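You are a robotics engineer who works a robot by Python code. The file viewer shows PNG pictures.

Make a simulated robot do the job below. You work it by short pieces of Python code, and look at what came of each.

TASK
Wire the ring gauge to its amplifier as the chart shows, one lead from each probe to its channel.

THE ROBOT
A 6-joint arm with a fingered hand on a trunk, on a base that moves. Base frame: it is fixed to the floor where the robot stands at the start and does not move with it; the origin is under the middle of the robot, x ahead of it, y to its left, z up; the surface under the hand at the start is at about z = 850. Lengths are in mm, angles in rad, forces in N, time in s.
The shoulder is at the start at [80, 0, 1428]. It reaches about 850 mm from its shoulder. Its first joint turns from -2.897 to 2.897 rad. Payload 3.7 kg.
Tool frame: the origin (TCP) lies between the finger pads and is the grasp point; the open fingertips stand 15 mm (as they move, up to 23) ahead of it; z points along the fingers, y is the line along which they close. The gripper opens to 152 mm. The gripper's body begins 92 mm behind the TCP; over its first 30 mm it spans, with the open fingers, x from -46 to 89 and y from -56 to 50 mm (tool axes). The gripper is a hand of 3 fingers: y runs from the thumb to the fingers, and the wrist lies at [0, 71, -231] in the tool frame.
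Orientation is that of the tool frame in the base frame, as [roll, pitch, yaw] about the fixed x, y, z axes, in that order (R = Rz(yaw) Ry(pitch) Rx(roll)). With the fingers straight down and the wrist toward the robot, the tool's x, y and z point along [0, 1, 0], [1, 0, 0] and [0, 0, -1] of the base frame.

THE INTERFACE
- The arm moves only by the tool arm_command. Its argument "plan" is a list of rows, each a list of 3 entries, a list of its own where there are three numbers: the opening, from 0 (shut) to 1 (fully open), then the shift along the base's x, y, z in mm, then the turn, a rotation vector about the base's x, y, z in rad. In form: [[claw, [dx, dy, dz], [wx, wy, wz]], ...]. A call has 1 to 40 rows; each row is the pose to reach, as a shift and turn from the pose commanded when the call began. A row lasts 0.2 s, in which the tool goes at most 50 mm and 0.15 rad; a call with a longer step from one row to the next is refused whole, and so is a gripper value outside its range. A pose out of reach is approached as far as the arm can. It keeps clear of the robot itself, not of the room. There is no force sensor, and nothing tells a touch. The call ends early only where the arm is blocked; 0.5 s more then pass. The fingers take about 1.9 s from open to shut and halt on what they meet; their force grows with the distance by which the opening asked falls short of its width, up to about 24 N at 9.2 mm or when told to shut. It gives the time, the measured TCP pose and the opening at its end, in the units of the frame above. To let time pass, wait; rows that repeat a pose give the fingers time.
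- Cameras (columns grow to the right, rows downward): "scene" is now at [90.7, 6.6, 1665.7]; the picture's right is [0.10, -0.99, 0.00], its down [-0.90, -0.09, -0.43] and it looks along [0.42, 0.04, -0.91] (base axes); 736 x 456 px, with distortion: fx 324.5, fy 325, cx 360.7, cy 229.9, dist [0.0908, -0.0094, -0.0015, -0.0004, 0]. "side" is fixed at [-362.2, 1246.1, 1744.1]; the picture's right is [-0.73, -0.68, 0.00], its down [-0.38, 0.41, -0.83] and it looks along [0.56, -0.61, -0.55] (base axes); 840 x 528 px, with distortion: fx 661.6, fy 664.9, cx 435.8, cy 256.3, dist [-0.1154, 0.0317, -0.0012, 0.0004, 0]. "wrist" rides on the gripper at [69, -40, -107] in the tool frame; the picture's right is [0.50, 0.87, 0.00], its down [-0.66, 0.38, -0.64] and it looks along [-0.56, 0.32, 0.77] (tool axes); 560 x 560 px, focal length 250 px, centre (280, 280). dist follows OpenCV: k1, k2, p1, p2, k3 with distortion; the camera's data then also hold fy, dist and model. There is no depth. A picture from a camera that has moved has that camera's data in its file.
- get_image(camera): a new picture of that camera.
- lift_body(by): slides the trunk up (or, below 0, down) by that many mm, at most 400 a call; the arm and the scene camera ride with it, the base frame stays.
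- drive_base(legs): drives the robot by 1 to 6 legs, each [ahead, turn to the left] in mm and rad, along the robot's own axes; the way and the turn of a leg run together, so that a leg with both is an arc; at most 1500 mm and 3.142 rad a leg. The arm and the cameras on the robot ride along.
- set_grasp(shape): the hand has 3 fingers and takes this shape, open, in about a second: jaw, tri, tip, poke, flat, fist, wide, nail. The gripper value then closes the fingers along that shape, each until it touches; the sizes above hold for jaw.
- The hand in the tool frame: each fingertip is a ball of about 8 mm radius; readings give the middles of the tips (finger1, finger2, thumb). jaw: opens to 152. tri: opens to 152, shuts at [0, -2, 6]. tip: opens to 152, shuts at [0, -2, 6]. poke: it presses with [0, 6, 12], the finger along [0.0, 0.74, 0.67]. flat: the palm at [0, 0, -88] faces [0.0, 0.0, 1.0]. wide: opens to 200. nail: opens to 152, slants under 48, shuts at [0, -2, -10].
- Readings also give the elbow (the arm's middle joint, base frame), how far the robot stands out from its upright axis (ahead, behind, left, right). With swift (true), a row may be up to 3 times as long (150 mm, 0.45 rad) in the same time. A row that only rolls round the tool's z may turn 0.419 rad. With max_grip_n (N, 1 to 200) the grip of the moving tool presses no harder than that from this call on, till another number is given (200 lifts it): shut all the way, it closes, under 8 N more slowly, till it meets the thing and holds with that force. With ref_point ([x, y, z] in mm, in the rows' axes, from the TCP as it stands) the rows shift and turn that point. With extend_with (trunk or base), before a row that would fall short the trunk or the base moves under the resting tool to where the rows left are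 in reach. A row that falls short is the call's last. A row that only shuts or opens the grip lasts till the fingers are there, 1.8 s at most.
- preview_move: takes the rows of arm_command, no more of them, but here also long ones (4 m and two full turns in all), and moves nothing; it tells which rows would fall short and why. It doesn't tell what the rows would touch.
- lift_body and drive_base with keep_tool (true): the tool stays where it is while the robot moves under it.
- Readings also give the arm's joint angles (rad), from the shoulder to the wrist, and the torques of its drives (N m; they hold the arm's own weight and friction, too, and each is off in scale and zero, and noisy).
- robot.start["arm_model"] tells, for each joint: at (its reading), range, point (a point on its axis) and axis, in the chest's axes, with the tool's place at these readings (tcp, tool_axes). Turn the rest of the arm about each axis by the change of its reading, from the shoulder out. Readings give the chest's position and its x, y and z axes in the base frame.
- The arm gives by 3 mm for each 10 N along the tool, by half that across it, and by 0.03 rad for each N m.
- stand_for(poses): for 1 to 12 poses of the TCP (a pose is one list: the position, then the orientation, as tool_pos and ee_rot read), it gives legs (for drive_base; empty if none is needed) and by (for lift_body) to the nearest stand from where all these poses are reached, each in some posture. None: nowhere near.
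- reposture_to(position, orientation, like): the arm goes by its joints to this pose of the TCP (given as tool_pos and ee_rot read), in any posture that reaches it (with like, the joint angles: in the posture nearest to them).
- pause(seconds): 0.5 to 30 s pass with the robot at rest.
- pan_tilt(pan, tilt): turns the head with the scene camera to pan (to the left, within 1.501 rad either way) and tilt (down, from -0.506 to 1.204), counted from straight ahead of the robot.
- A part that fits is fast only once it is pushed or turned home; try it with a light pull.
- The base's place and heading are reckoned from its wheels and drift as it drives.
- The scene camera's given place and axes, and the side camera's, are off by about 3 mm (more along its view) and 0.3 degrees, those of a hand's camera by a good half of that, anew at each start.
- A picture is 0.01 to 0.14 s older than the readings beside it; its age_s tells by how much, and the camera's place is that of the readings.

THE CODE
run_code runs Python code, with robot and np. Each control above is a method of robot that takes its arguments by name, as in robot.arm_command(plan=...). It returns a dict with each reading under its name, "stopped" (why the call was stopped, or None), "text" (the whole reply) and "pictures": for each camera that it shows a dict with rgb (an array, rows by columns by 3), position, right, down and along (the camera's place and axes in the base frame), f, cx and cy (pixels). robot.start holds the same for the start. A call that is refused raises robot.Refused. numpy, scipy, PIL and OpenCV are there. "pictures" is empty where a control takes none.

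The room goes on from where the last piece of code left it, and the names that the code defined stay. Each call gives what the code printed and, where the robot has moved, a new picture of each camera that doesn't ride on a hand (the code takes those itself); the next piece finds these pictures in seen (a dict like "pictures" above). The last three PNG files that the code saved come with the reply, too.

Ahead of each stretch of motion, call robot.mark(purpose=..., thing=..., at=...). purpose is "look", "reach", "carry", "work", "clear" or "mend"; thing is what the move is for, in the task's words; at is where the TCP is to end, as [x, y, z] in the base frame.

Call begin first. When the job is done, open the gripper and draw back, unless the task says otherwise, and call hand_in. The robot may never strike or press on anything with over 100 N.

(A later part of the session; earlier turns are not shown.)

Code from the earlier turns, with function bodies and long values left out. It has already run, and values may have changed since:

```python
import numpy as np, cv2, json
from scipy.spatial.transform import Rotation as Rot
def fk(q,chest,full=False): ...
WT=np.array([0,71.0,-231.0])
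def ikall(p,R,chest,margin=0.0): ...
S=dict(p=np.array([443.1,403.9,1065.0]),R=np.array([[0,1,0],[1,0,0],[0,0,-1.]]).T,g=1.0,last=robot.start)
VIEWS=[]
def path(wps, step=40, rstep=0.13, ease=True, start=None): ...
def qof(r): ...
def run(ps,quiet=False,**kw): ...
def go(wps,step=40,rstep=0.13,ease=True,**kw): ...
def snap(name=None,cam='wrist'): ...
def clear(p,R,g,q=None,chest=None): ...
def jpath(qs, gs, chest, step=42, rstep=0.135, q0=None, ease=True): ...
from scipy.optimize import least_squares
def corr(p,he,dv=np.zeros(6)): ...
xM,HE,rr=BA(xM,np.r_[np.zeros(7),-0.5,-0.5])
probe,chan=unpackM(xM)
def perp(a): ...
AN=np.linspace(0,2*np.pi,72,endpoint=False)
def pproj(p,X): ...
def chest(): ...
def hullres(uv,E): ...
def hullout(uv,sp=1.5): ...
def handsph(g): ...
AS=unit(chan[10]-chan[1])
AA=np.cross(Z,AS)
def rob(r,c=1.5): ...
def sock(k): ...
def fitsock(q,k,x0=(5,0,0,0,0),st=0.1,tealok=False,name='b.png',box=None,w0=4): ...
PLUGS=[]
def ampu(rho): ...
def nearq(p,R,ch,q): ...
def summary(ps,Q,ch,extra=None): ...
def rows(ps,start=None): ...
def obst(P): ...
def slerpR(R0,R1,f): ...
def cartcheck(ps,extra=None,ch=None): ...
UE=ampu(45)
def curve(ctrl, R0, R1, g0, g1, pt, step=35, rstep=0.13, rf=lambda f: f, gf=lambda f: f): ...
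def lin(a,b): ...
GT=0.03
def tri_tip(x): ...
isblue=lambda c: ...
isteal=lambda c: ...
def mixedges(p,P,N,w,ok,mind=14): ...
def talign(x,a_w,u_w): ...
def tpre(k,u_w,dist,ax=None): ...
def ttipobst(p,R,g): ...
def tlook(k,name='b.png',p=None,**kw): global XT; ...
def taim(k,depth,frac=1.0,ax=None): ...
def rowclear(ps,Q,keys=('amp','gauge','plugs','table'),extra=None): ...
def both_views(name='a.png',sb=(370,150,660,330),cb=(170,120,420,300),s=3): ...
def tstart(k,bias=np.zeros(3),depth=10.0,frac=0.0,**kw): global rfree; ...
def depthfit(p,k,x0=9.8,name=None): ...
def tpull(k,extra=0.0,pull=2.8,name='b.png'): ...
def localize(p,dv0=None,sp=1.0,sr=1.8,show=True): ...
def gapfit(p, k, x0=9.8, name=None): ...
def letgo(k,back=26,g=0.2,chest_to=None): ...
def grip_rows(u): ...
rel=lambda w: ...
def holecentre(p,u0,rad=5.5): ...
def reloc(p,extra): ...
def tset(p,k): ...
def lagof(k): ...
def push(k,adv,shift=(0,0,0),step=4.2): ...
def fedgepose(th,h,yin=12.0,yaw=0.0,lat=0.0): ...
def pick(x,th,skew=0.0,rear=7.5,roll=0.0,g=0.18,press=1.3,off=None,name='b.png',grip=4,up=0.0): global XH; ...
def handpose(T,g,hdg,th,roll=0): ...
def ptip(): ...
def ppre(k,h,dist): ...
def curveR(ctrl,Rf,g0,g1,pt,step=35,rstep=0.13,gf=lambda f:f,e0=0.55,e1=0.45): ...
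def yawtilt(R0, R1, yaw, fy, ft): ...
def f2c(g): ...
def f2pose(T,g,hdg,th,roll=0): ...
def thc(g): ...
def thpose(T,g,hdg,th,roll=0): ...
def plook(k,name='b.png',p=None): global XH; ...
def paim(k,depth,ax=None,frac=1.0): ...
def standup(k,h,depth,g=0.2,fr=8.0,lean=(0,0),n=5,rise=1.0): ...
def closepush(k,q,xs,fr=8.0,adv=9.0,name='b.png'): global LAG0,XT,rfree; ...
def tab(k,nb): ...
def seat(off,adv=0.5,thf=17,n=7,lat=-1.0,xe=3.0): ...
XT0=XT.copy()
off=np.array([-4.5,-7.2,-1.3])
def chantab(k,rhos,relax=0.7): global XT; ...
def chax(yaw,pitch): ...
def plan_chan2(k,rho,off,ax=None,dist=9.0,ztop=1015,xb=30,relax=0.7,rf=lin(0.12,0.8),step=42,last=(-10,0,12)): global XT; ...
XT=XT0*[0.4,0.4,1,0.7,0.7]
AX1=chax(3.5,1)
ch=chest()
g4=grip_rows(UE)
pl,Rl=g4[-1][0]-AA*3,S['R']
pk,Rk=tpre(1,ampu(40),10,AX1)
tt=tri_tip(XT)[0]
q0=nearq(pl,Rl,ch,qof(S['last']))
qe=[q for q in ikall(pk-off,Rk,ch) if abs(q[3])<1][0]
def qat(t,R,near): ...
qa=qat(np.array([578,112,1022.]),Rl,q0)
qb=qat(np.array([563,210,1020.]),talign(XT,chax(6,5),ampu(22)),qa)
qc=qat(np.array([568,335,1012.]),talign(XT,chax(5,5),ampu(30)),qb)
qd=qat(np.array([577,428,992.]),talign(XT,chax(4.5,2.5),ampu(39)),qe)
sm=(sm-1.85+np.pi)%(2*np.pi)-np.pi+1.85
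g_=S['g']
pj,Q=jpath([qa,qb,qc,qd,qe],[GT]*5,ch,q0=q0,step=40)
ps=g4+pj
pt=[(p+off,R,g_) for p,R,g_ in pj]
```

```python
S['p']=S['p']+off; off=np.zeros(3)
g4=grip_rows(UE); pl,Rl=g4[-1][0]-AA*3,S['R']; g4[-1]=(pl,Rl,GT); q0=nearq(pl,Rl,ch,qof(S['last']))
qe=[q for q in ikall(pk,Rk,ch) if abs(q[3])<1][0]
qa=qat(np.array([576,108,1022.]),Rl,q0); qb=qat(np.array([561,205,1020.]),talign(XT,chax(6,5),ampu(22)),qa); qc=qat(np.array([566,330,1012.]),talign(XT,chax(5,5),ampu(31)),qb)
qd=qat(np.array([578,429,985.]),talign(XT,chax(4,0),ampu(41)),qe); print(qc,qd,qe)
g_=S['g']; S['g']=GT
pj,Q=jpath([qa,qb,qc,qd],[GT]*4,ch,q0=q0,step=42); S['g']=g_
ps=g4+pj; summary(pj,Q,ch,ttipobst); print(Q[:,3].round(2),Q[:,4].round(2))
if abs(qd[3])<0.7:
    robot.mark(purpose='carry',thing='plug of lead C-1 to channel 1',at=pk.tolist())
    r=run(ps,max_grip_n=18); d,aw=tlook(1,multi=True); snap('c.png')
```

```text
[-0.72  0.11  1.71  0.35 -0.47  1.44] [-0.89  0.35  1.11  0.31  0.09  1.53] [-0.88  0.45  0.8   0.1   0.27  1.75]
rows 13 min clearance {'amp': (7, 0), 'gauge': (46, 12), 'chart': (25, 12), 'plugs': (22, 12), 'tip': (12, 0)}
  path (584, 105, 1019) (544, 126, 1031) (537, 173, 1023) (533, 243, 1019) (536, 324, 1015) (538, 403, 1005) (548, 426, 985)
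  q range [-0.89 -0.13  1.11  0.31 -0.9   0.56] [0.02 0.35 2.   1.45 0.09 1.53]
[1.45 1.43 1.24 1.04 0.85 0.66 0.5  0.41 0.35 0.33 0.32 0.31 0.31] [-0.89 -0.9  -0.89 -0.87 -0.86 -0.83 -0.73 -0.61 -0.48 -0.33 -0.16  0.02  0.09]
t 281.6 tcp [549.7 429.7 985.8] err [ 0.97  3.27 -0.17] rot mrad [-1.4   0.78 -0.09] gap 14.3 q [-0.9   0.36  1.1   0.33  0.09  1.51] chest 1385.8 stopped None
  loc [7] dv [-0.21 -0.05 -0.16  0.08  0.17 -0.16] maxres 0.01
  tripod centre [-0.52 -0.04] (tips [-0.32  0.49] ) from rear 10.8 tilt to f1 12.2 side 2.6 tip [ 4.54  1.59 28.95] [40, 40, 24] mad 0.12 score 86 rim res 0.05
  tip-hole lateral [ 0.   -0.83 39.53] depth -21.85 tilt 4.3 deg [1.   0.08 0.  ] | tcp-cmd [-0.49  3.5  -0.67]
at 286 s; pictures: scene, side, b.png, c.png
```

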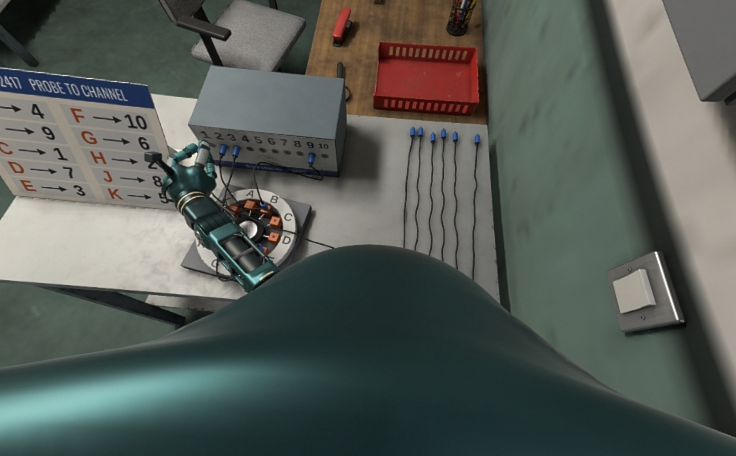

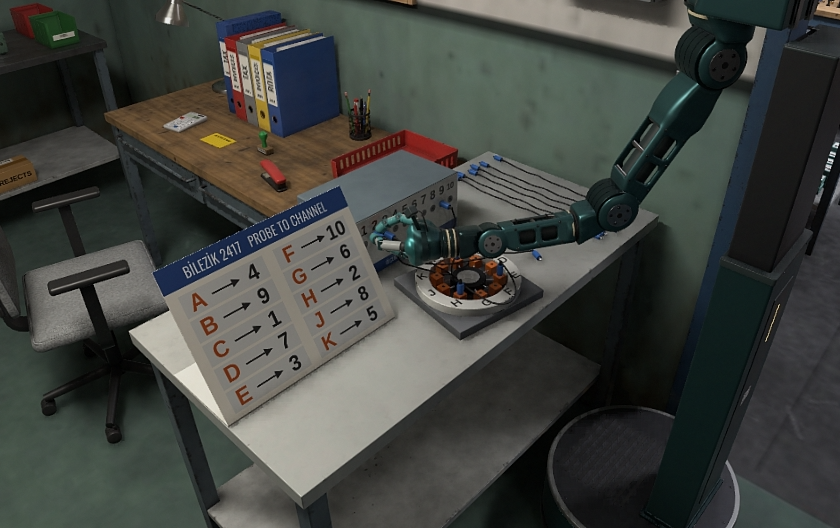

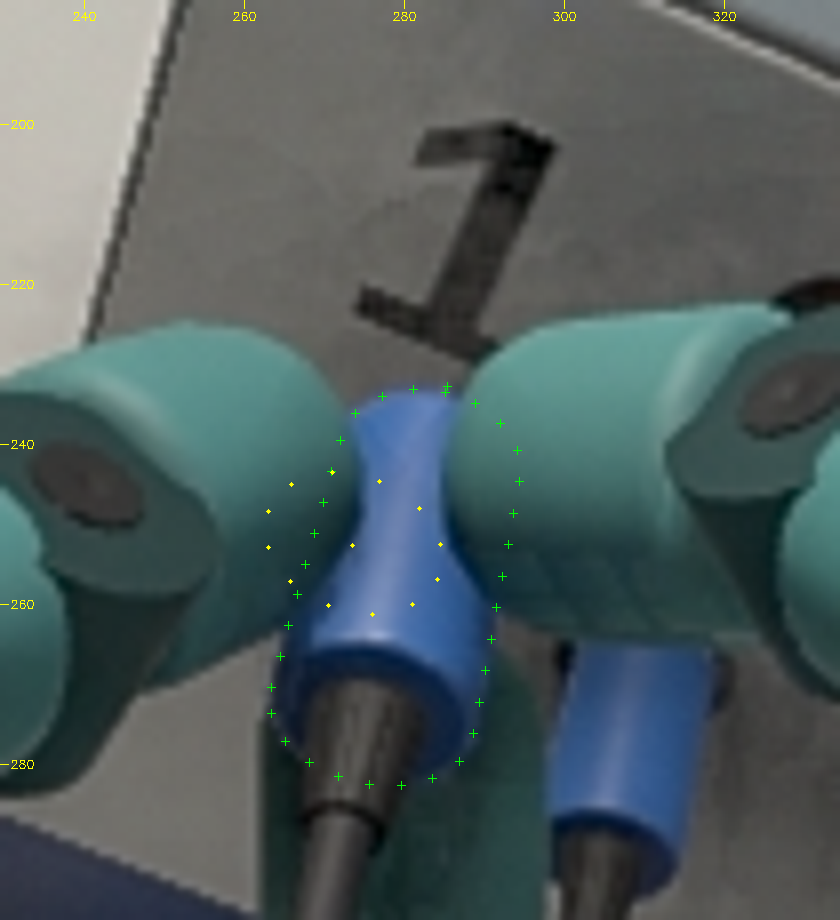

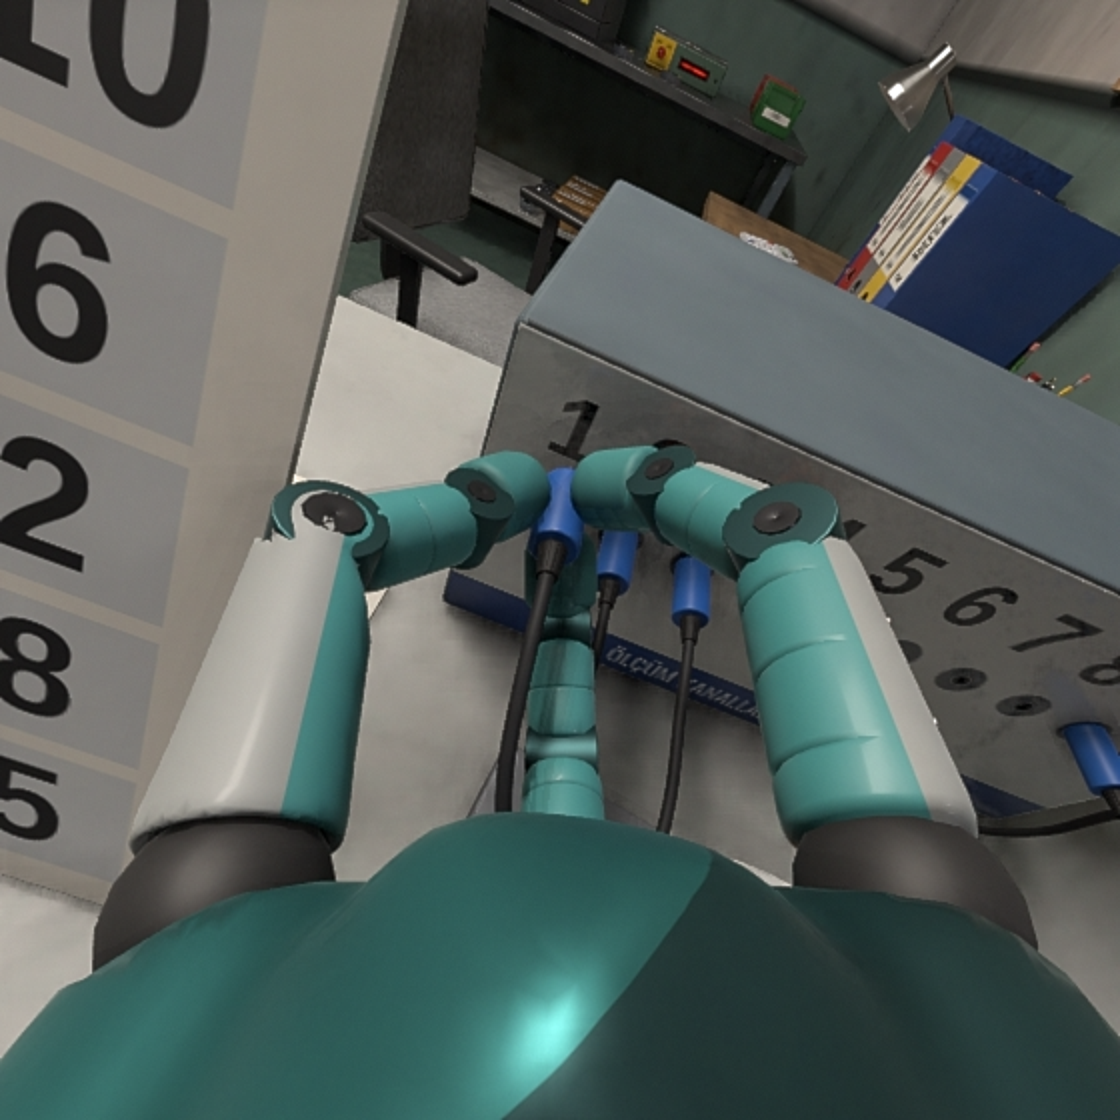

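```python
def closest(p,R,g,key='plugs',q=None,n=3):
    H_=handsph(g); P=H_[:,:3]@R.T+p; rad=H_[:,3]
    q=nearq(p,R,chest(),qof(S['last']) if q is None else q); _,_,pts,_=fk(q,chest(),True); W=p+R@WT
    A=[pts[2]+(W-pts[2])*f for f in np.linspace(0,1,15)]; P=np.vstack([P,A]); rad=np.r_[rad,[42]*15]
    d=obst(P)[key]-rad; return [(int(i),P[i].round().tolist(),round(float(d[i]),1)) for i in np.argsort(d)[:n]],q.round(2)
for rho,yaw,pitch in ((41,4,0),(38,3,1),(36,3,2),(34,3,1)):
    for dist in (8,-9.8):
        pk,Rk=tpre(1,ampu(rho),dist,chax(yaw,pitch)); print(rho,dist,closest(pk,Rk,0.07),{a:round(b) for a,b in clear(pk,Rk,0.07).items() if b<30})
```

```text
41 8 ([(0, [571.0, 421.0, 957.0], 6.1), (1, [559.0, 411.0, 969.0], 12.3), (6, [565.0, 426.0, 930.0], 12.4)], array([-0.88,  0.47,  0.76,  0.06,  0.32,  1.79])) {'amp': 18, 'gauge': 15, 'chart': 9, 'plugs': 6}
41 -9.8 ([(0, [589.0, 423.0, 957.0], 7.0), (1, [576.0, 412.0, 969.0], 8.8), (6, [583.0, 427.0, 930.0], 11.8)], array([-0.85,  0.54,  0.63, -0.03,  0.38,  1.87])) {'amp': 0, 'gauge': 20, 'chart': 8, 'plugs': 7}
38 8 ([(0, [571.0, 423.0, 958.0], 7.6), (6, [565.0, 426.0, 931.0], 12.0), (1, [559.0, 413.0, 971.0], 14.5)], array([-0.89,  0.46,  0.81,  0.21,  0.23,  1.62])) {'amp': 18, 'gauge': 18, 'chart': 7, 'plugs': 8}
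38 -9.8 ([(0, [589.0, 423.0, 957.0], 8.0), (1, [576.0, 414.0, 970.0], 10.8), (6, [582.0, 427.0, 931.0], 11.1)], array([-0.86,  0.53,  0.69,  0.06,  0.28,  1.76])) {'amp': 0, 'gauge': 23, 'chart': 6, 'plugs': 8}
36 8 ([(0, [571.0, 423.0, 958.0], 8.4), (6, [564.0, 425.0, 932.0], 11.4), (1, [559.0, 414.0, 972.0], 16.0)], array([-0.89,  0.46,  0.85,  0.3 ,  0.16,  1.51])) {'amp': 18, 'gauge': 20, 'chart': 6, 'plugs': 8}
36 -9.8 ([(0, [589.0, 424.0, 958.0], 8.7), (6, [582.0, 426.0, 931.0], 10.4), (7, [565.0, 419.0, 924.0], 10.7)], array([-0.86,  0.52,  0.74,  0.09,  0.21,  1.72])) {'amp': 0, 'gauge': 26, 'chart': 5, 'plugs': 9}
34 8 ([(0, [571.0, 423.0, 958.0], 8.7), (6, [565.0, 425.0, 932.0], 11.0), (1, [559.0, 415.0, 972.0], 16.4)], array([-0.89,  0.46,  0.84,  0.35,  0.16,  1.43])) {'amp': 18, 'gauge': 19, 'chart': 6, 'plugs': 9}
34 -9.8 ([(0, [589.0, 424.0, 958.0], 9.1), (6, [583.0, 426.0, 931.0], 10.0), (7, [565.0, 418.0, 924.0], 10.2)], array([-0.86,  0.52,  0.73,  0.12,  0.2 ,  1.65])) {'amp': 0, 'gauge': 25, 'chart': 5, 'plugs': 9}
at 286 s; pictures: none, as the robot has not moved
```

```python
off=np.array([0.0,3.3,-0.5]); AX1=chax(3,1)
pk,Rk=tpre(1,ampu(38),7,AX1)
ps=path([(0.5*(S['p']+pk-off)+[-1,0.5,0],slerpR(S['R'],Rk,0.5),GT),(pk-off,Rk,GT)],step=14); Q=cartcheck([(p+off,R,g) for p,R,g in ps]); print(Q[:,3:5].round(2).T)
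r=run(ps); d,aw=tlook(1,multi=True); snap('c.png')
```

```text
rows 4 min clearance {'table': (50, 3), 'amp': (17, 3), 'gauge': (18, 3), 'chart': (7, 3), 'plugs': (8, 3)}
  path (551, 430, 978) (560, 431, 952)
  q range [-0.9   0.38  0.8   0.2   0.12  1.53] [-0.89  0.47  1.05  0.31  0.24  1.63]
[[0.31 0.26 0.21 0.2 ]
 [0.12 0.16 0.21 0.24]]
t 290.5 tcp [563.5 429.3 945.7] err [ 0.42  1.45 -1.27] rot mrad [-2.74  5.23  5.26] gap 14.4 q [-0.88  0.46  0.83  0.16  0.22  1.67] chest 1385.8 stopped None
  loc [6, 7] dv [-1.   -0.22 -0.1  -0.09  0.35 -1.  ] maxres 0.10
  tripod centre [-0.33  0.1 ] (tips [-0.32  0.49] ) from rear 11.0 tilt to f1 11.4 side 2.2 tip [ 4.3   1.68 28.79] [45, 40, 24] mad 0.17 score 90 rim res 0.04
  tip-hole lateral [ 0.   -2.98 -1.55] depth -6.97 tilt 4.0 deg [ 1.    0.06 -0.04] | tcp-cmd [ 0.24  0.71 -1.79]
at 295 s; pictures: scene, side, b.png, c.png
```

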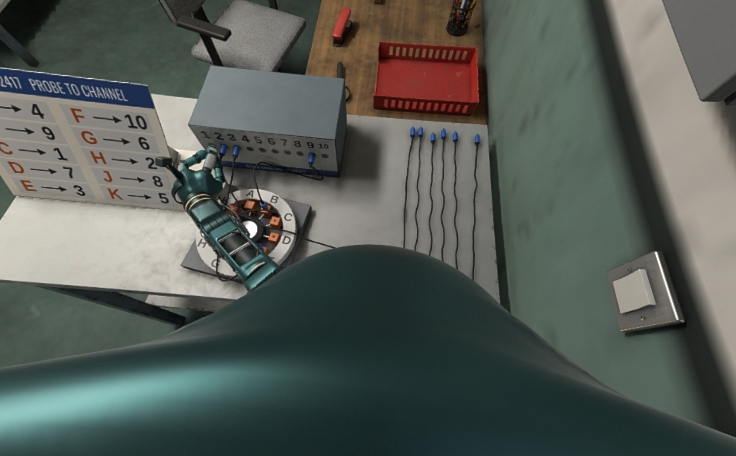

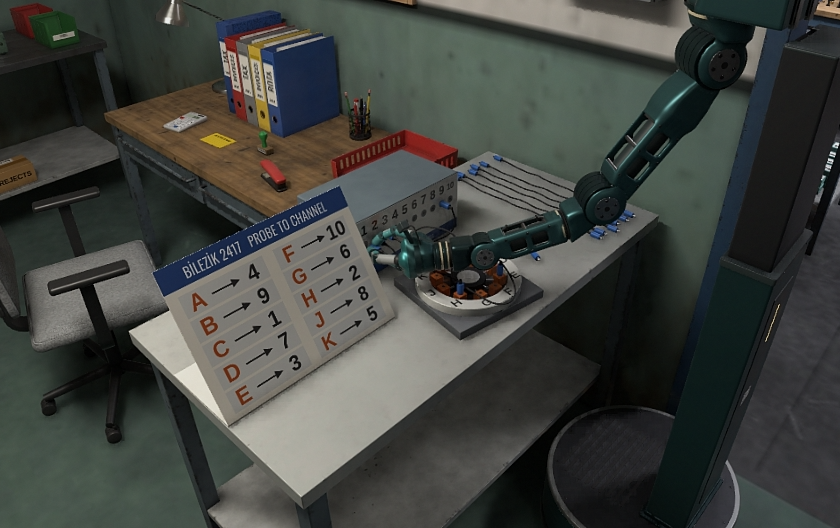

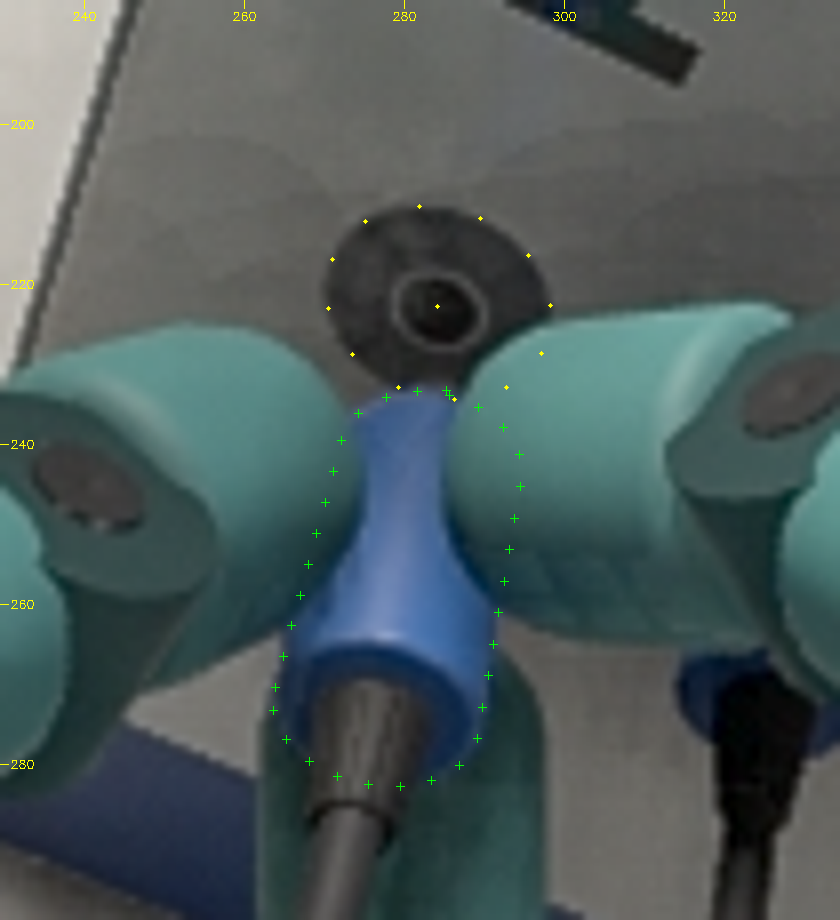

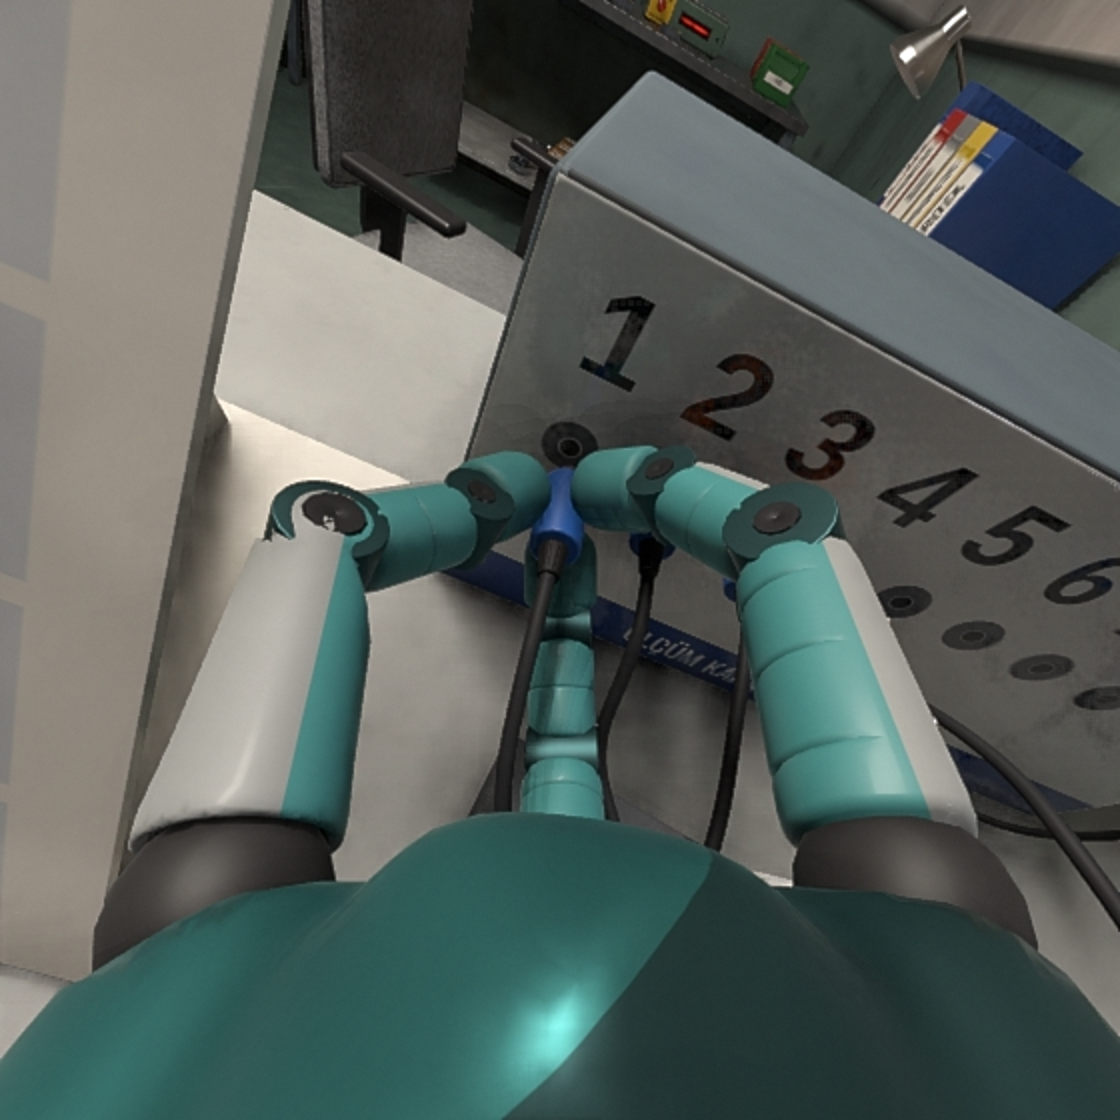

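```python
p=VIEWS[-2]; u=holecentre(p,pproj(corr(p,HE,p['dv']),chan[1])[0]); print(u); reloc(p,[(1,u)]); tset(p,1)
def tapp(k,depth=-3.0,frac=0.8,ax=None):
    pn,Rn=taim(k,depth,frac=frac,ax=ax); r=go([(pn,Rn,GT)],step=6,rstep=0.06,ease=False); return tlook(k,multi=True)
d,aw=tapp(1,-3.0,0.7,chax(2,1))
```

```text
[284.81 223.83]
  reloc [-1.23  0.38  0.49  1.34  0.19 -1.96] 0.09990092730441802
  tip-hole lateral [ 0.   -2.35 -0.97] depth -7.19 tilt 4.0 deg [ 1.    0.06 -0.04] | tcp-cmd [ 0.01  1.36 -1.21]
t 299.1 tcp [568.1 433.4 946.4] err [ 0.89  2.74 -1.09] rot mrad [0.47 2.99 2.42] gap 14.4 q [-0.89  0.5   0.74  0.22  0.28  1.61] chest 1385.8 stopped None
  loc [6, 7] dv [-1.06 -0.82  0.69 -0.93  0.05 -1.02] maxres 0.07
  tripod centre [-0.83  0.34] (tips [-0.67  0.69] ) from rear 10.3 tilt to f1 10.7 side 2.9 tip [ 3.83  1.59 29.55] [46, 35, 24] mad 0.16 score 87 rim res 0.04
  tip-hole lateral [-0.    0.82 -0.71] depth -2.78 tilt 3.5 deg [ 1.    0.06 -0.02] | tcp-cmd [-0.4   1.95 -1.38]
at 299 s; pictures: scene, side, b.png
```

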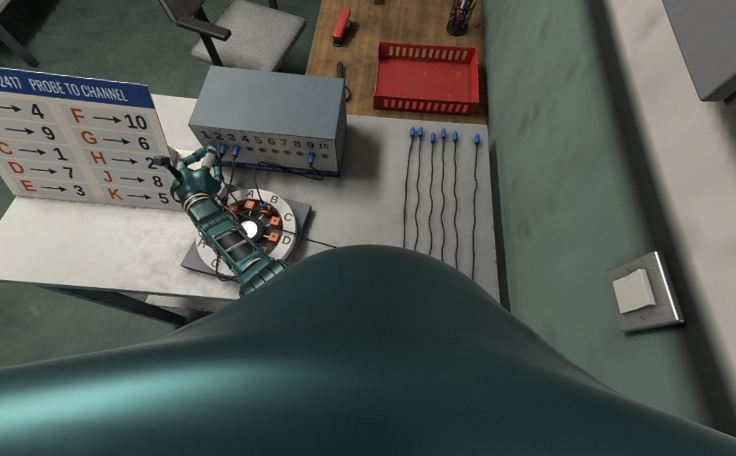

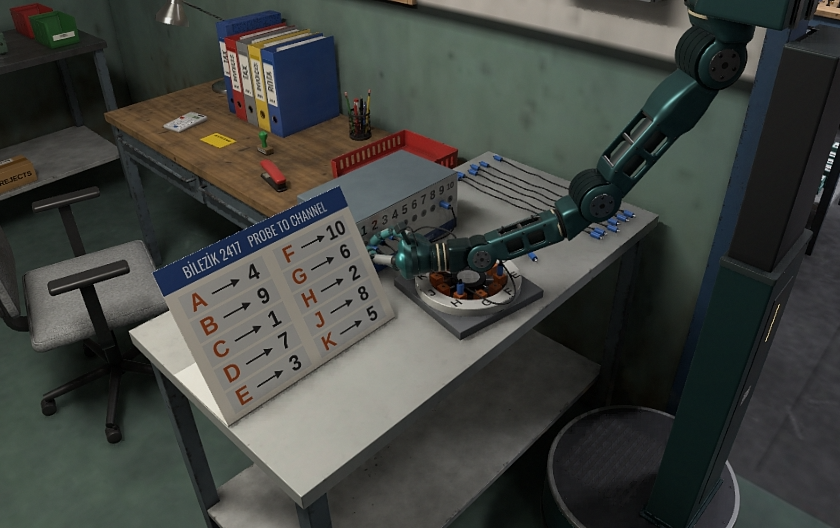

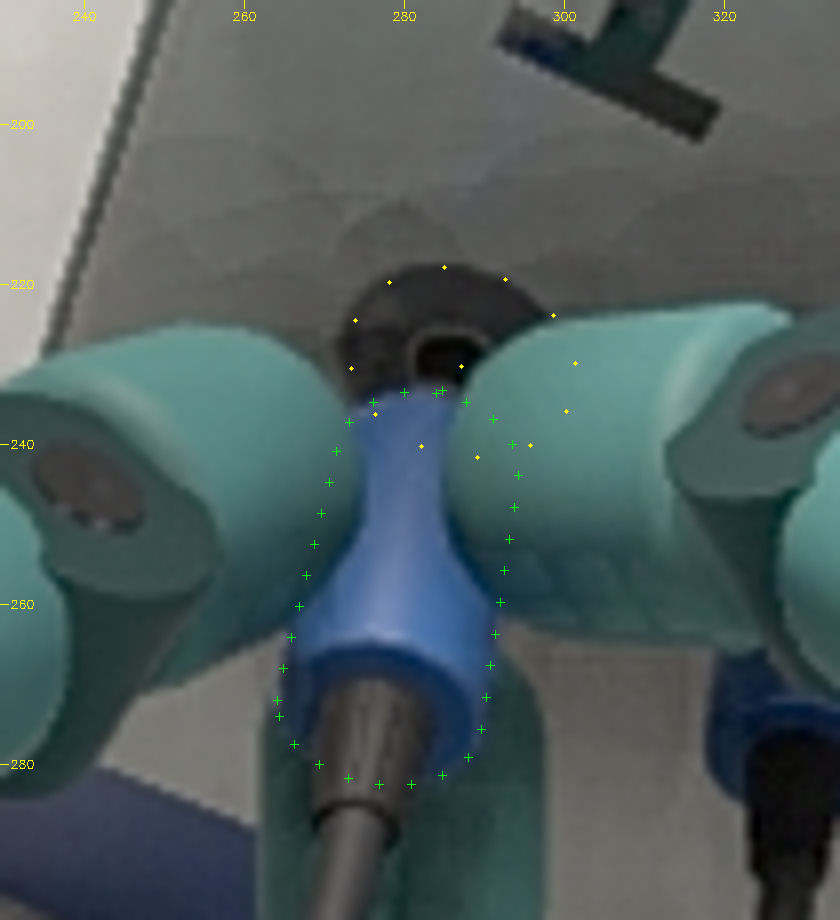

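```python
def discloc(p,k):
    c,ax=sock(k); e1,e2=perp(ax); ring=c+9.0*(np.cos(AN)[:,None]*e1+np.sin(AN)[:,None]*e2); dv=p['dv'].copy()
    ob=p['ob']; X=np.array([probe[j] if isinstance(j,str) else chan[j] for j,_ in ob]).reshape(-1,3); U=np.array([u for _,u in ob]).reshape(-1,2)
    for w in (4,2):
        P,N=hullout(pproj(corr(p,HE,dv),ring),1.0); m=N[:,1]<0.1
        E=mixedges(p,P[m],N[m],w,lambda P,ci,co:co.mean()>1.4*ci.mean() and not isblue(co) and not isteal(co) and not isteal(ci) and not isblue(ci))
        if len(E)<6: print('  disc: too few edges'); return
        dv=least_squares(lambda d:np.r_[rob(hullres(pproj(corr(p,HE,d),ring),E)/0.5,1.5),rob(((pproj(corr(p,HE,d),X)-U)/0.3).ravel(),2) if len(X) else [],d[:3]/1.3,d[3:]/1.8],dv).x
    print('  disc edges',len(E),'dv',dv,'res %.2f'%np.median(np.abs(hullres(pproj(corr(p,HE,dv),ring),E)))); p['dv']=dv
    return tset(p,k)
d,aw=discloc(VIEWS[-1],1)
LAG0=lagof(1)
d,aw=tstart(1,depth=8.0,multi=True); discloc(VIEWS[-1],1); depthfit(VIEWS[-1],1,x0=5)
```

```text
disc edges 33 dv [-0.45 -1.81  0.37 -0.3  -0.   -1.04] res 0.11
  tip-hole lateral [ 0.   -0.1  -1.05] depth -2.16 tilt 3.5 deg [ 1.    0.06 -0.02] | tcp-cmd [ 0.22  1.03 -1.72]
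t 300.7 tcp [575.4 431.8 948.2] err [-1.97  1.03 -0.34] rot mrad [0.47 2.99 2.42] gap 14.1 q [-0.87  0.52  0.69  0.15  0.29  1.67] chest 1386.2 stopped None
  force [ 1.94 -2.37  0.49]
  loc [6] dv [-0.18 -0.01 -0.21  0.12  0.14 -0.11] maxres 0.01
  tripod centre [-0.8   0.52] (tips [-1.13  0.54] ) from rear 11.1 tilt to f1 11.1 side 3.5 tip [ 3.96  1.55 28.67] [38, 35, 24] mad 0.18 score 78 rim res 0.03
  tip-hole lateral [ 0.   -0.69  0.04] depth 4.35 tilt 3.8 deg [ 1.    0.07 -0.01] | tcp-cmd [-2.6   0.36 -2.01]
  disc edges 21 dv [-0.09 -0.03 -0.15  0.45  0.07 -0.39] res 0.17
  tip-hole lateral [ 0.   -0.72  0.1 ] depth 4.44 tilt 3.8 deg [ 1.    0.07 -0.01] | tcp-cmd [-2.51  0.34 -1.94]
  socket 1 depth 3.69 tilt [-3.92 -1.9 ] off [0.07 0.02] [12, 11, 16] mad 0.22
at 301 s; pictures: scene, side, b.png
```

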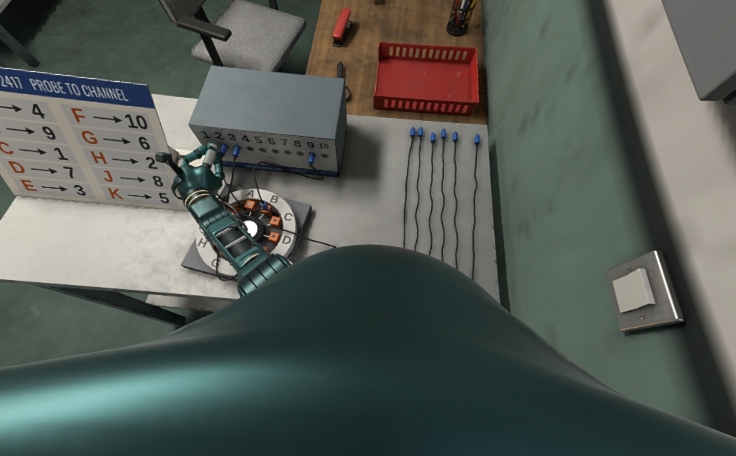

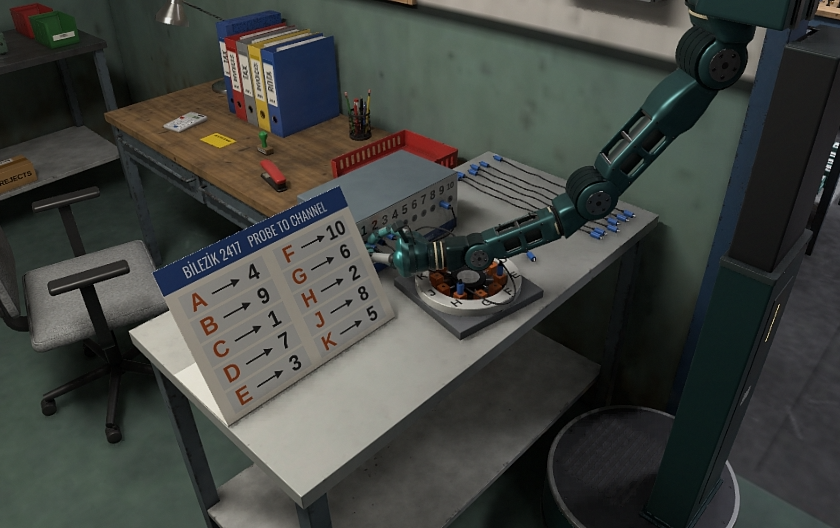

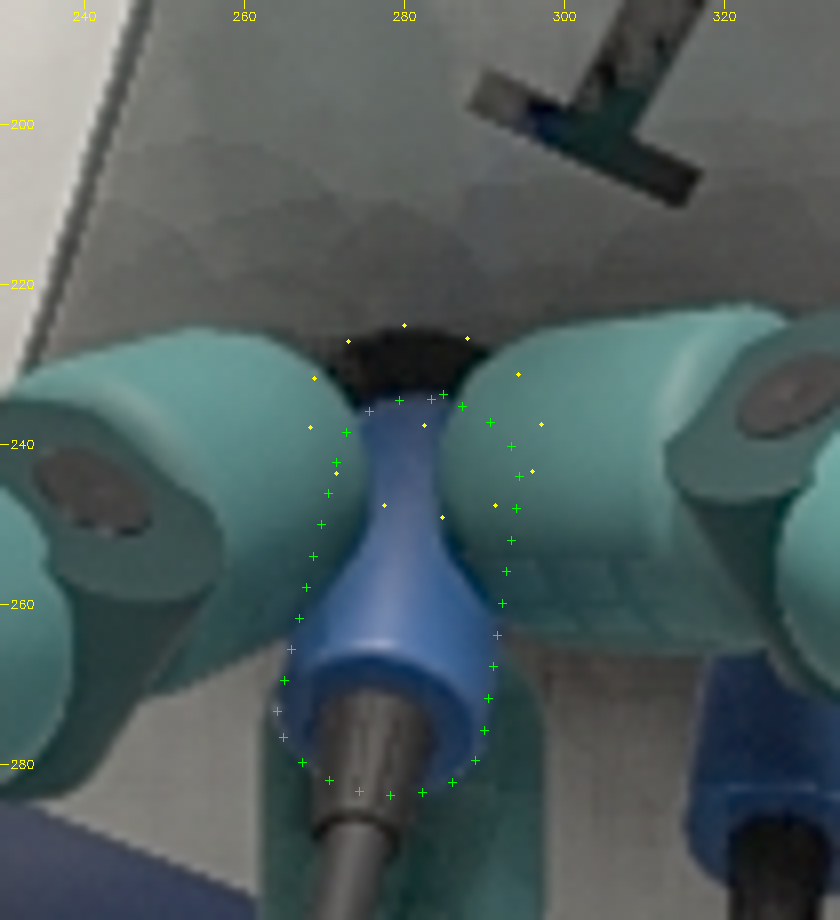

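```python
d,aw=push(1,8.0,shift=(0,1.4,0)); discloc(VIEWS[-1],1); depthfit(VIEWS[-1],1,x0=9.3); print(S['last']['fingertips'])
```

```text
t 301.4 tcp [581.8 433.8 947.3] err [-3.57  1.63 -1.24] rot mrad [-1.24  5.03  2.73] gap 14.1 q [-0.86  0.56  0.64  0.11  0.32  1.71] chest 1386.2 stopped None
  force [5.48 0.18 0.23] lag 3.6
  loc [6] dv [-0.5  -0.37  0.09 -0.17  0.12 -0.42] maxres 0.01
  tripod centre [-0.9   0.52] (tips [-1.13  0.54] ) from rear 11.4 tilt to f1 12.3 side 2.3 tip [ 4.01  2.23 28.37] [30, 30, 24] mad 0.17 score 72 rim res 0.03
  tip-hole lateral [ 0.   -0.35 -0.25] depth 9.90 tilt 2.1 deg [ 1.    0.04 -0.01] | tcp-cmd [-4.83  0.03 -2.27]
  socket 1 depth 9.26 tilt [-2.83 -1.33] off [0.15 0.05] [29, 28, 24] mad 0.16
  disc: too few edges
  socket 1 depth 9.22 tilt [-2.82 -1.38] off [0.14 0.05] [27, 28, 24] mad 0.17
[[9.8, 6.1, 4.3], [-12.0, 6.2, 5.3], [0.1, -11.7, 3.5]]
at 301 s; pictures: scene, side, b.png
```

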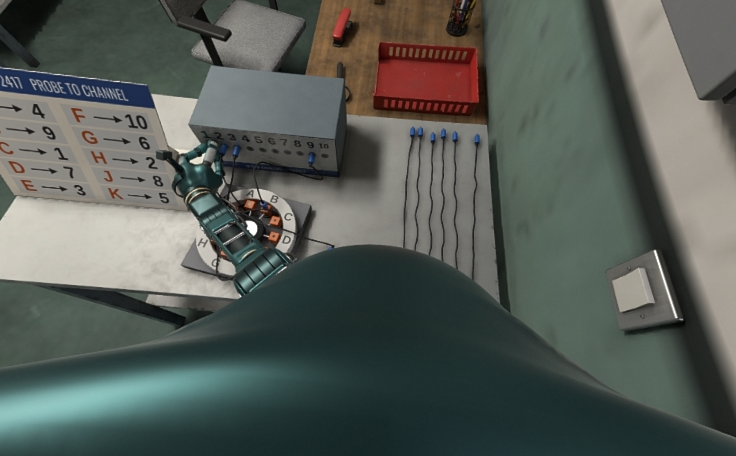

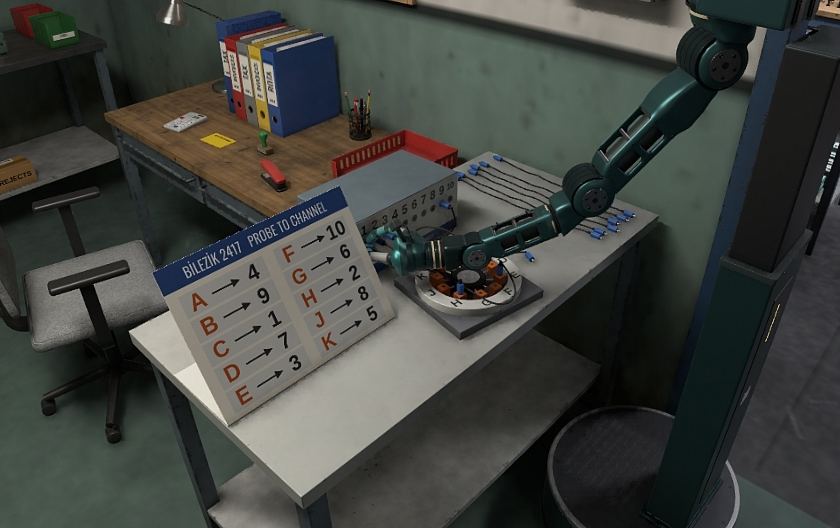

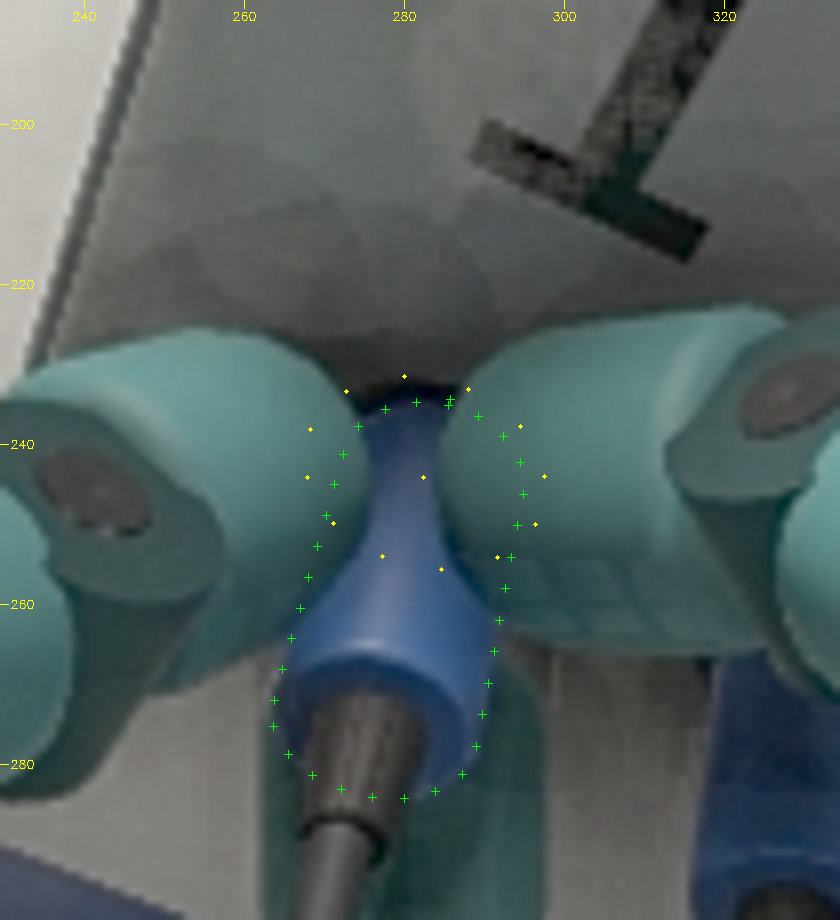

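```python
print(LAG0); LAG0=-0.3
tpull(1,extra=0.8,pull=1.8); gapfit(VIEWS[-1],1)
```

```text
-0.8923825631104771
t 302.7 tcp [580.9 433.6 947.1] err [ 2.    1.43 -1.44] rot mrad [-1.3  2.8  0.6] gap 14.2 q [-0.87  0.55  0.66  0.13  0.31  1.69] chest 1384.5 stopped None
  force [-1.53 -0.06 -0.36] lag -1.7
  loc [6, 7] dv [-1.02  0.09 -0.44  0.11  0.48 -0.93] maxres 0.08
  socket 1 depth 9.55 tilt [-1.13  0.21] off [0.   0.04] [32, 30, 24] mad 0.16
  disc edges 7 dv [-0.89 -0.35 -0.76 -0.24  0.14 -0.52]
  socket 1 depth 9.12 tilt [-1.74 -0.35] off [0.05 0.04] [29, 30, 23] mad 0.16
at 303 s; pictures: scene, side, b.png
```

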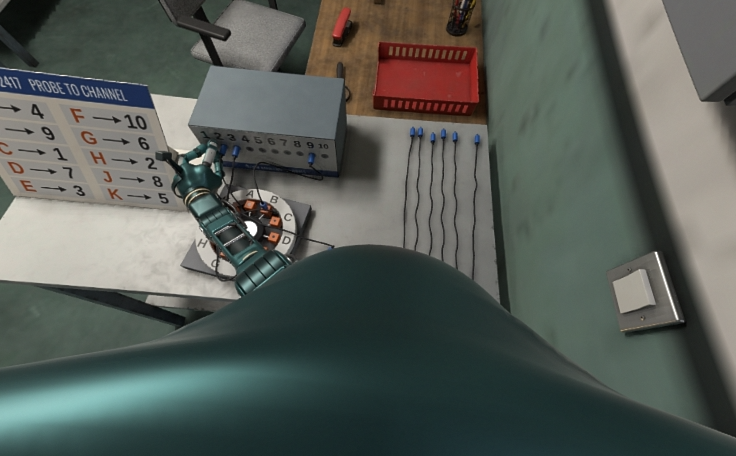

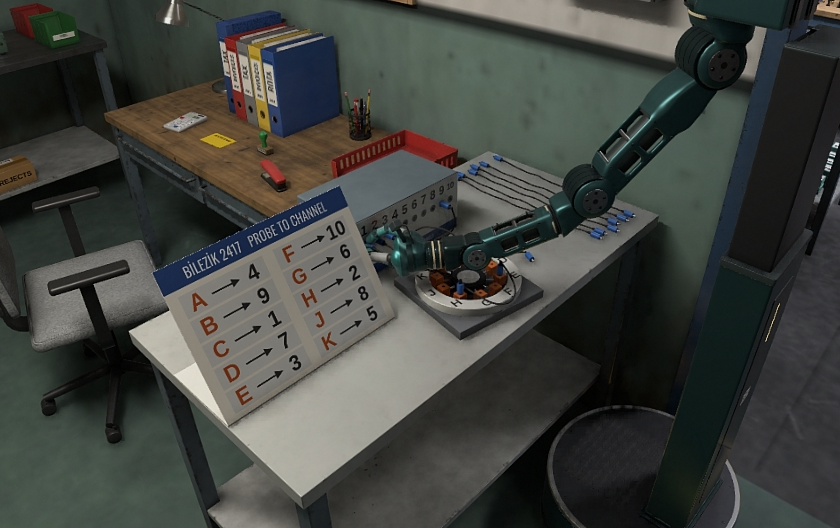

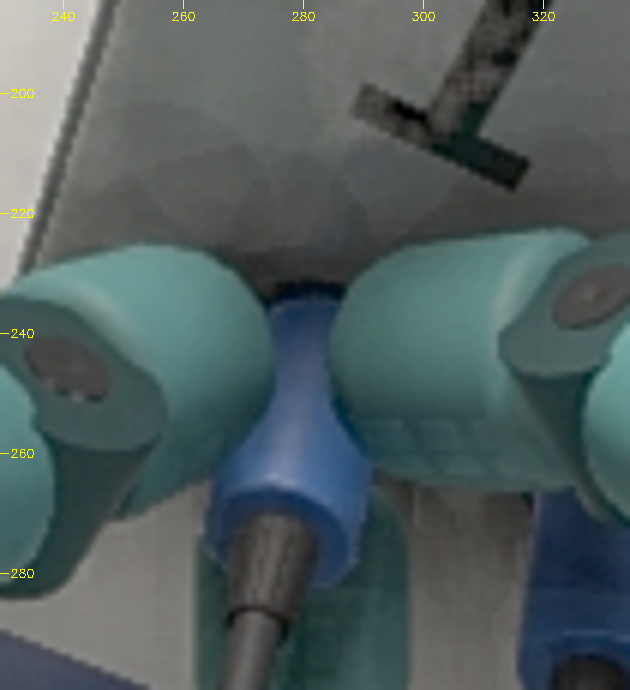

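```python
LAG0=-0.3
r=run(letgo(1,back=28,g=0.17),max_grip_n=6); PLUGS.append(1)
p=snap('c.png'); q=localize(p); 
for k in (1,2): xs=fitsock(q,k,x0=(9.5,0,0,0,0),st=0.1,w0=3,name='b.png' if k==1 else None)
sd,sc=both_views('a.png',sb=(420,190,620,330),cb=(200,150,400,290),s=4)
```

```text
t 304.3 tcp [553.4 431.4 952.6] err [ 0.84  2.04 -0.22] rot mrad [0.47 2.99 2.42] gap 26.1 q [-0.91  0.43  0.88  0.41  0.21  1.42] chest 1384.5 stopped None
  loc: none
  in socket 1 depth 10.62 tilt deg [-0.92 -1.84] off [-0.89  0.05] {'n': (79, 14), 'mad': 0.138, 'sd': array([0.4 , 0.  , 0.01, 0.07, 0.22])}
  in socket 2 depth 10.58 tilt deg [ 2.48 -2.5 ] off [-0.24 -0.08] {'n': (28, 15), 'mad': 0.121, 'sd': array([1.04, 0.02, 0.04, 0.21, 0.24])}
at 304 s; pictures: scene, side, c.png, b.png, a.png
```

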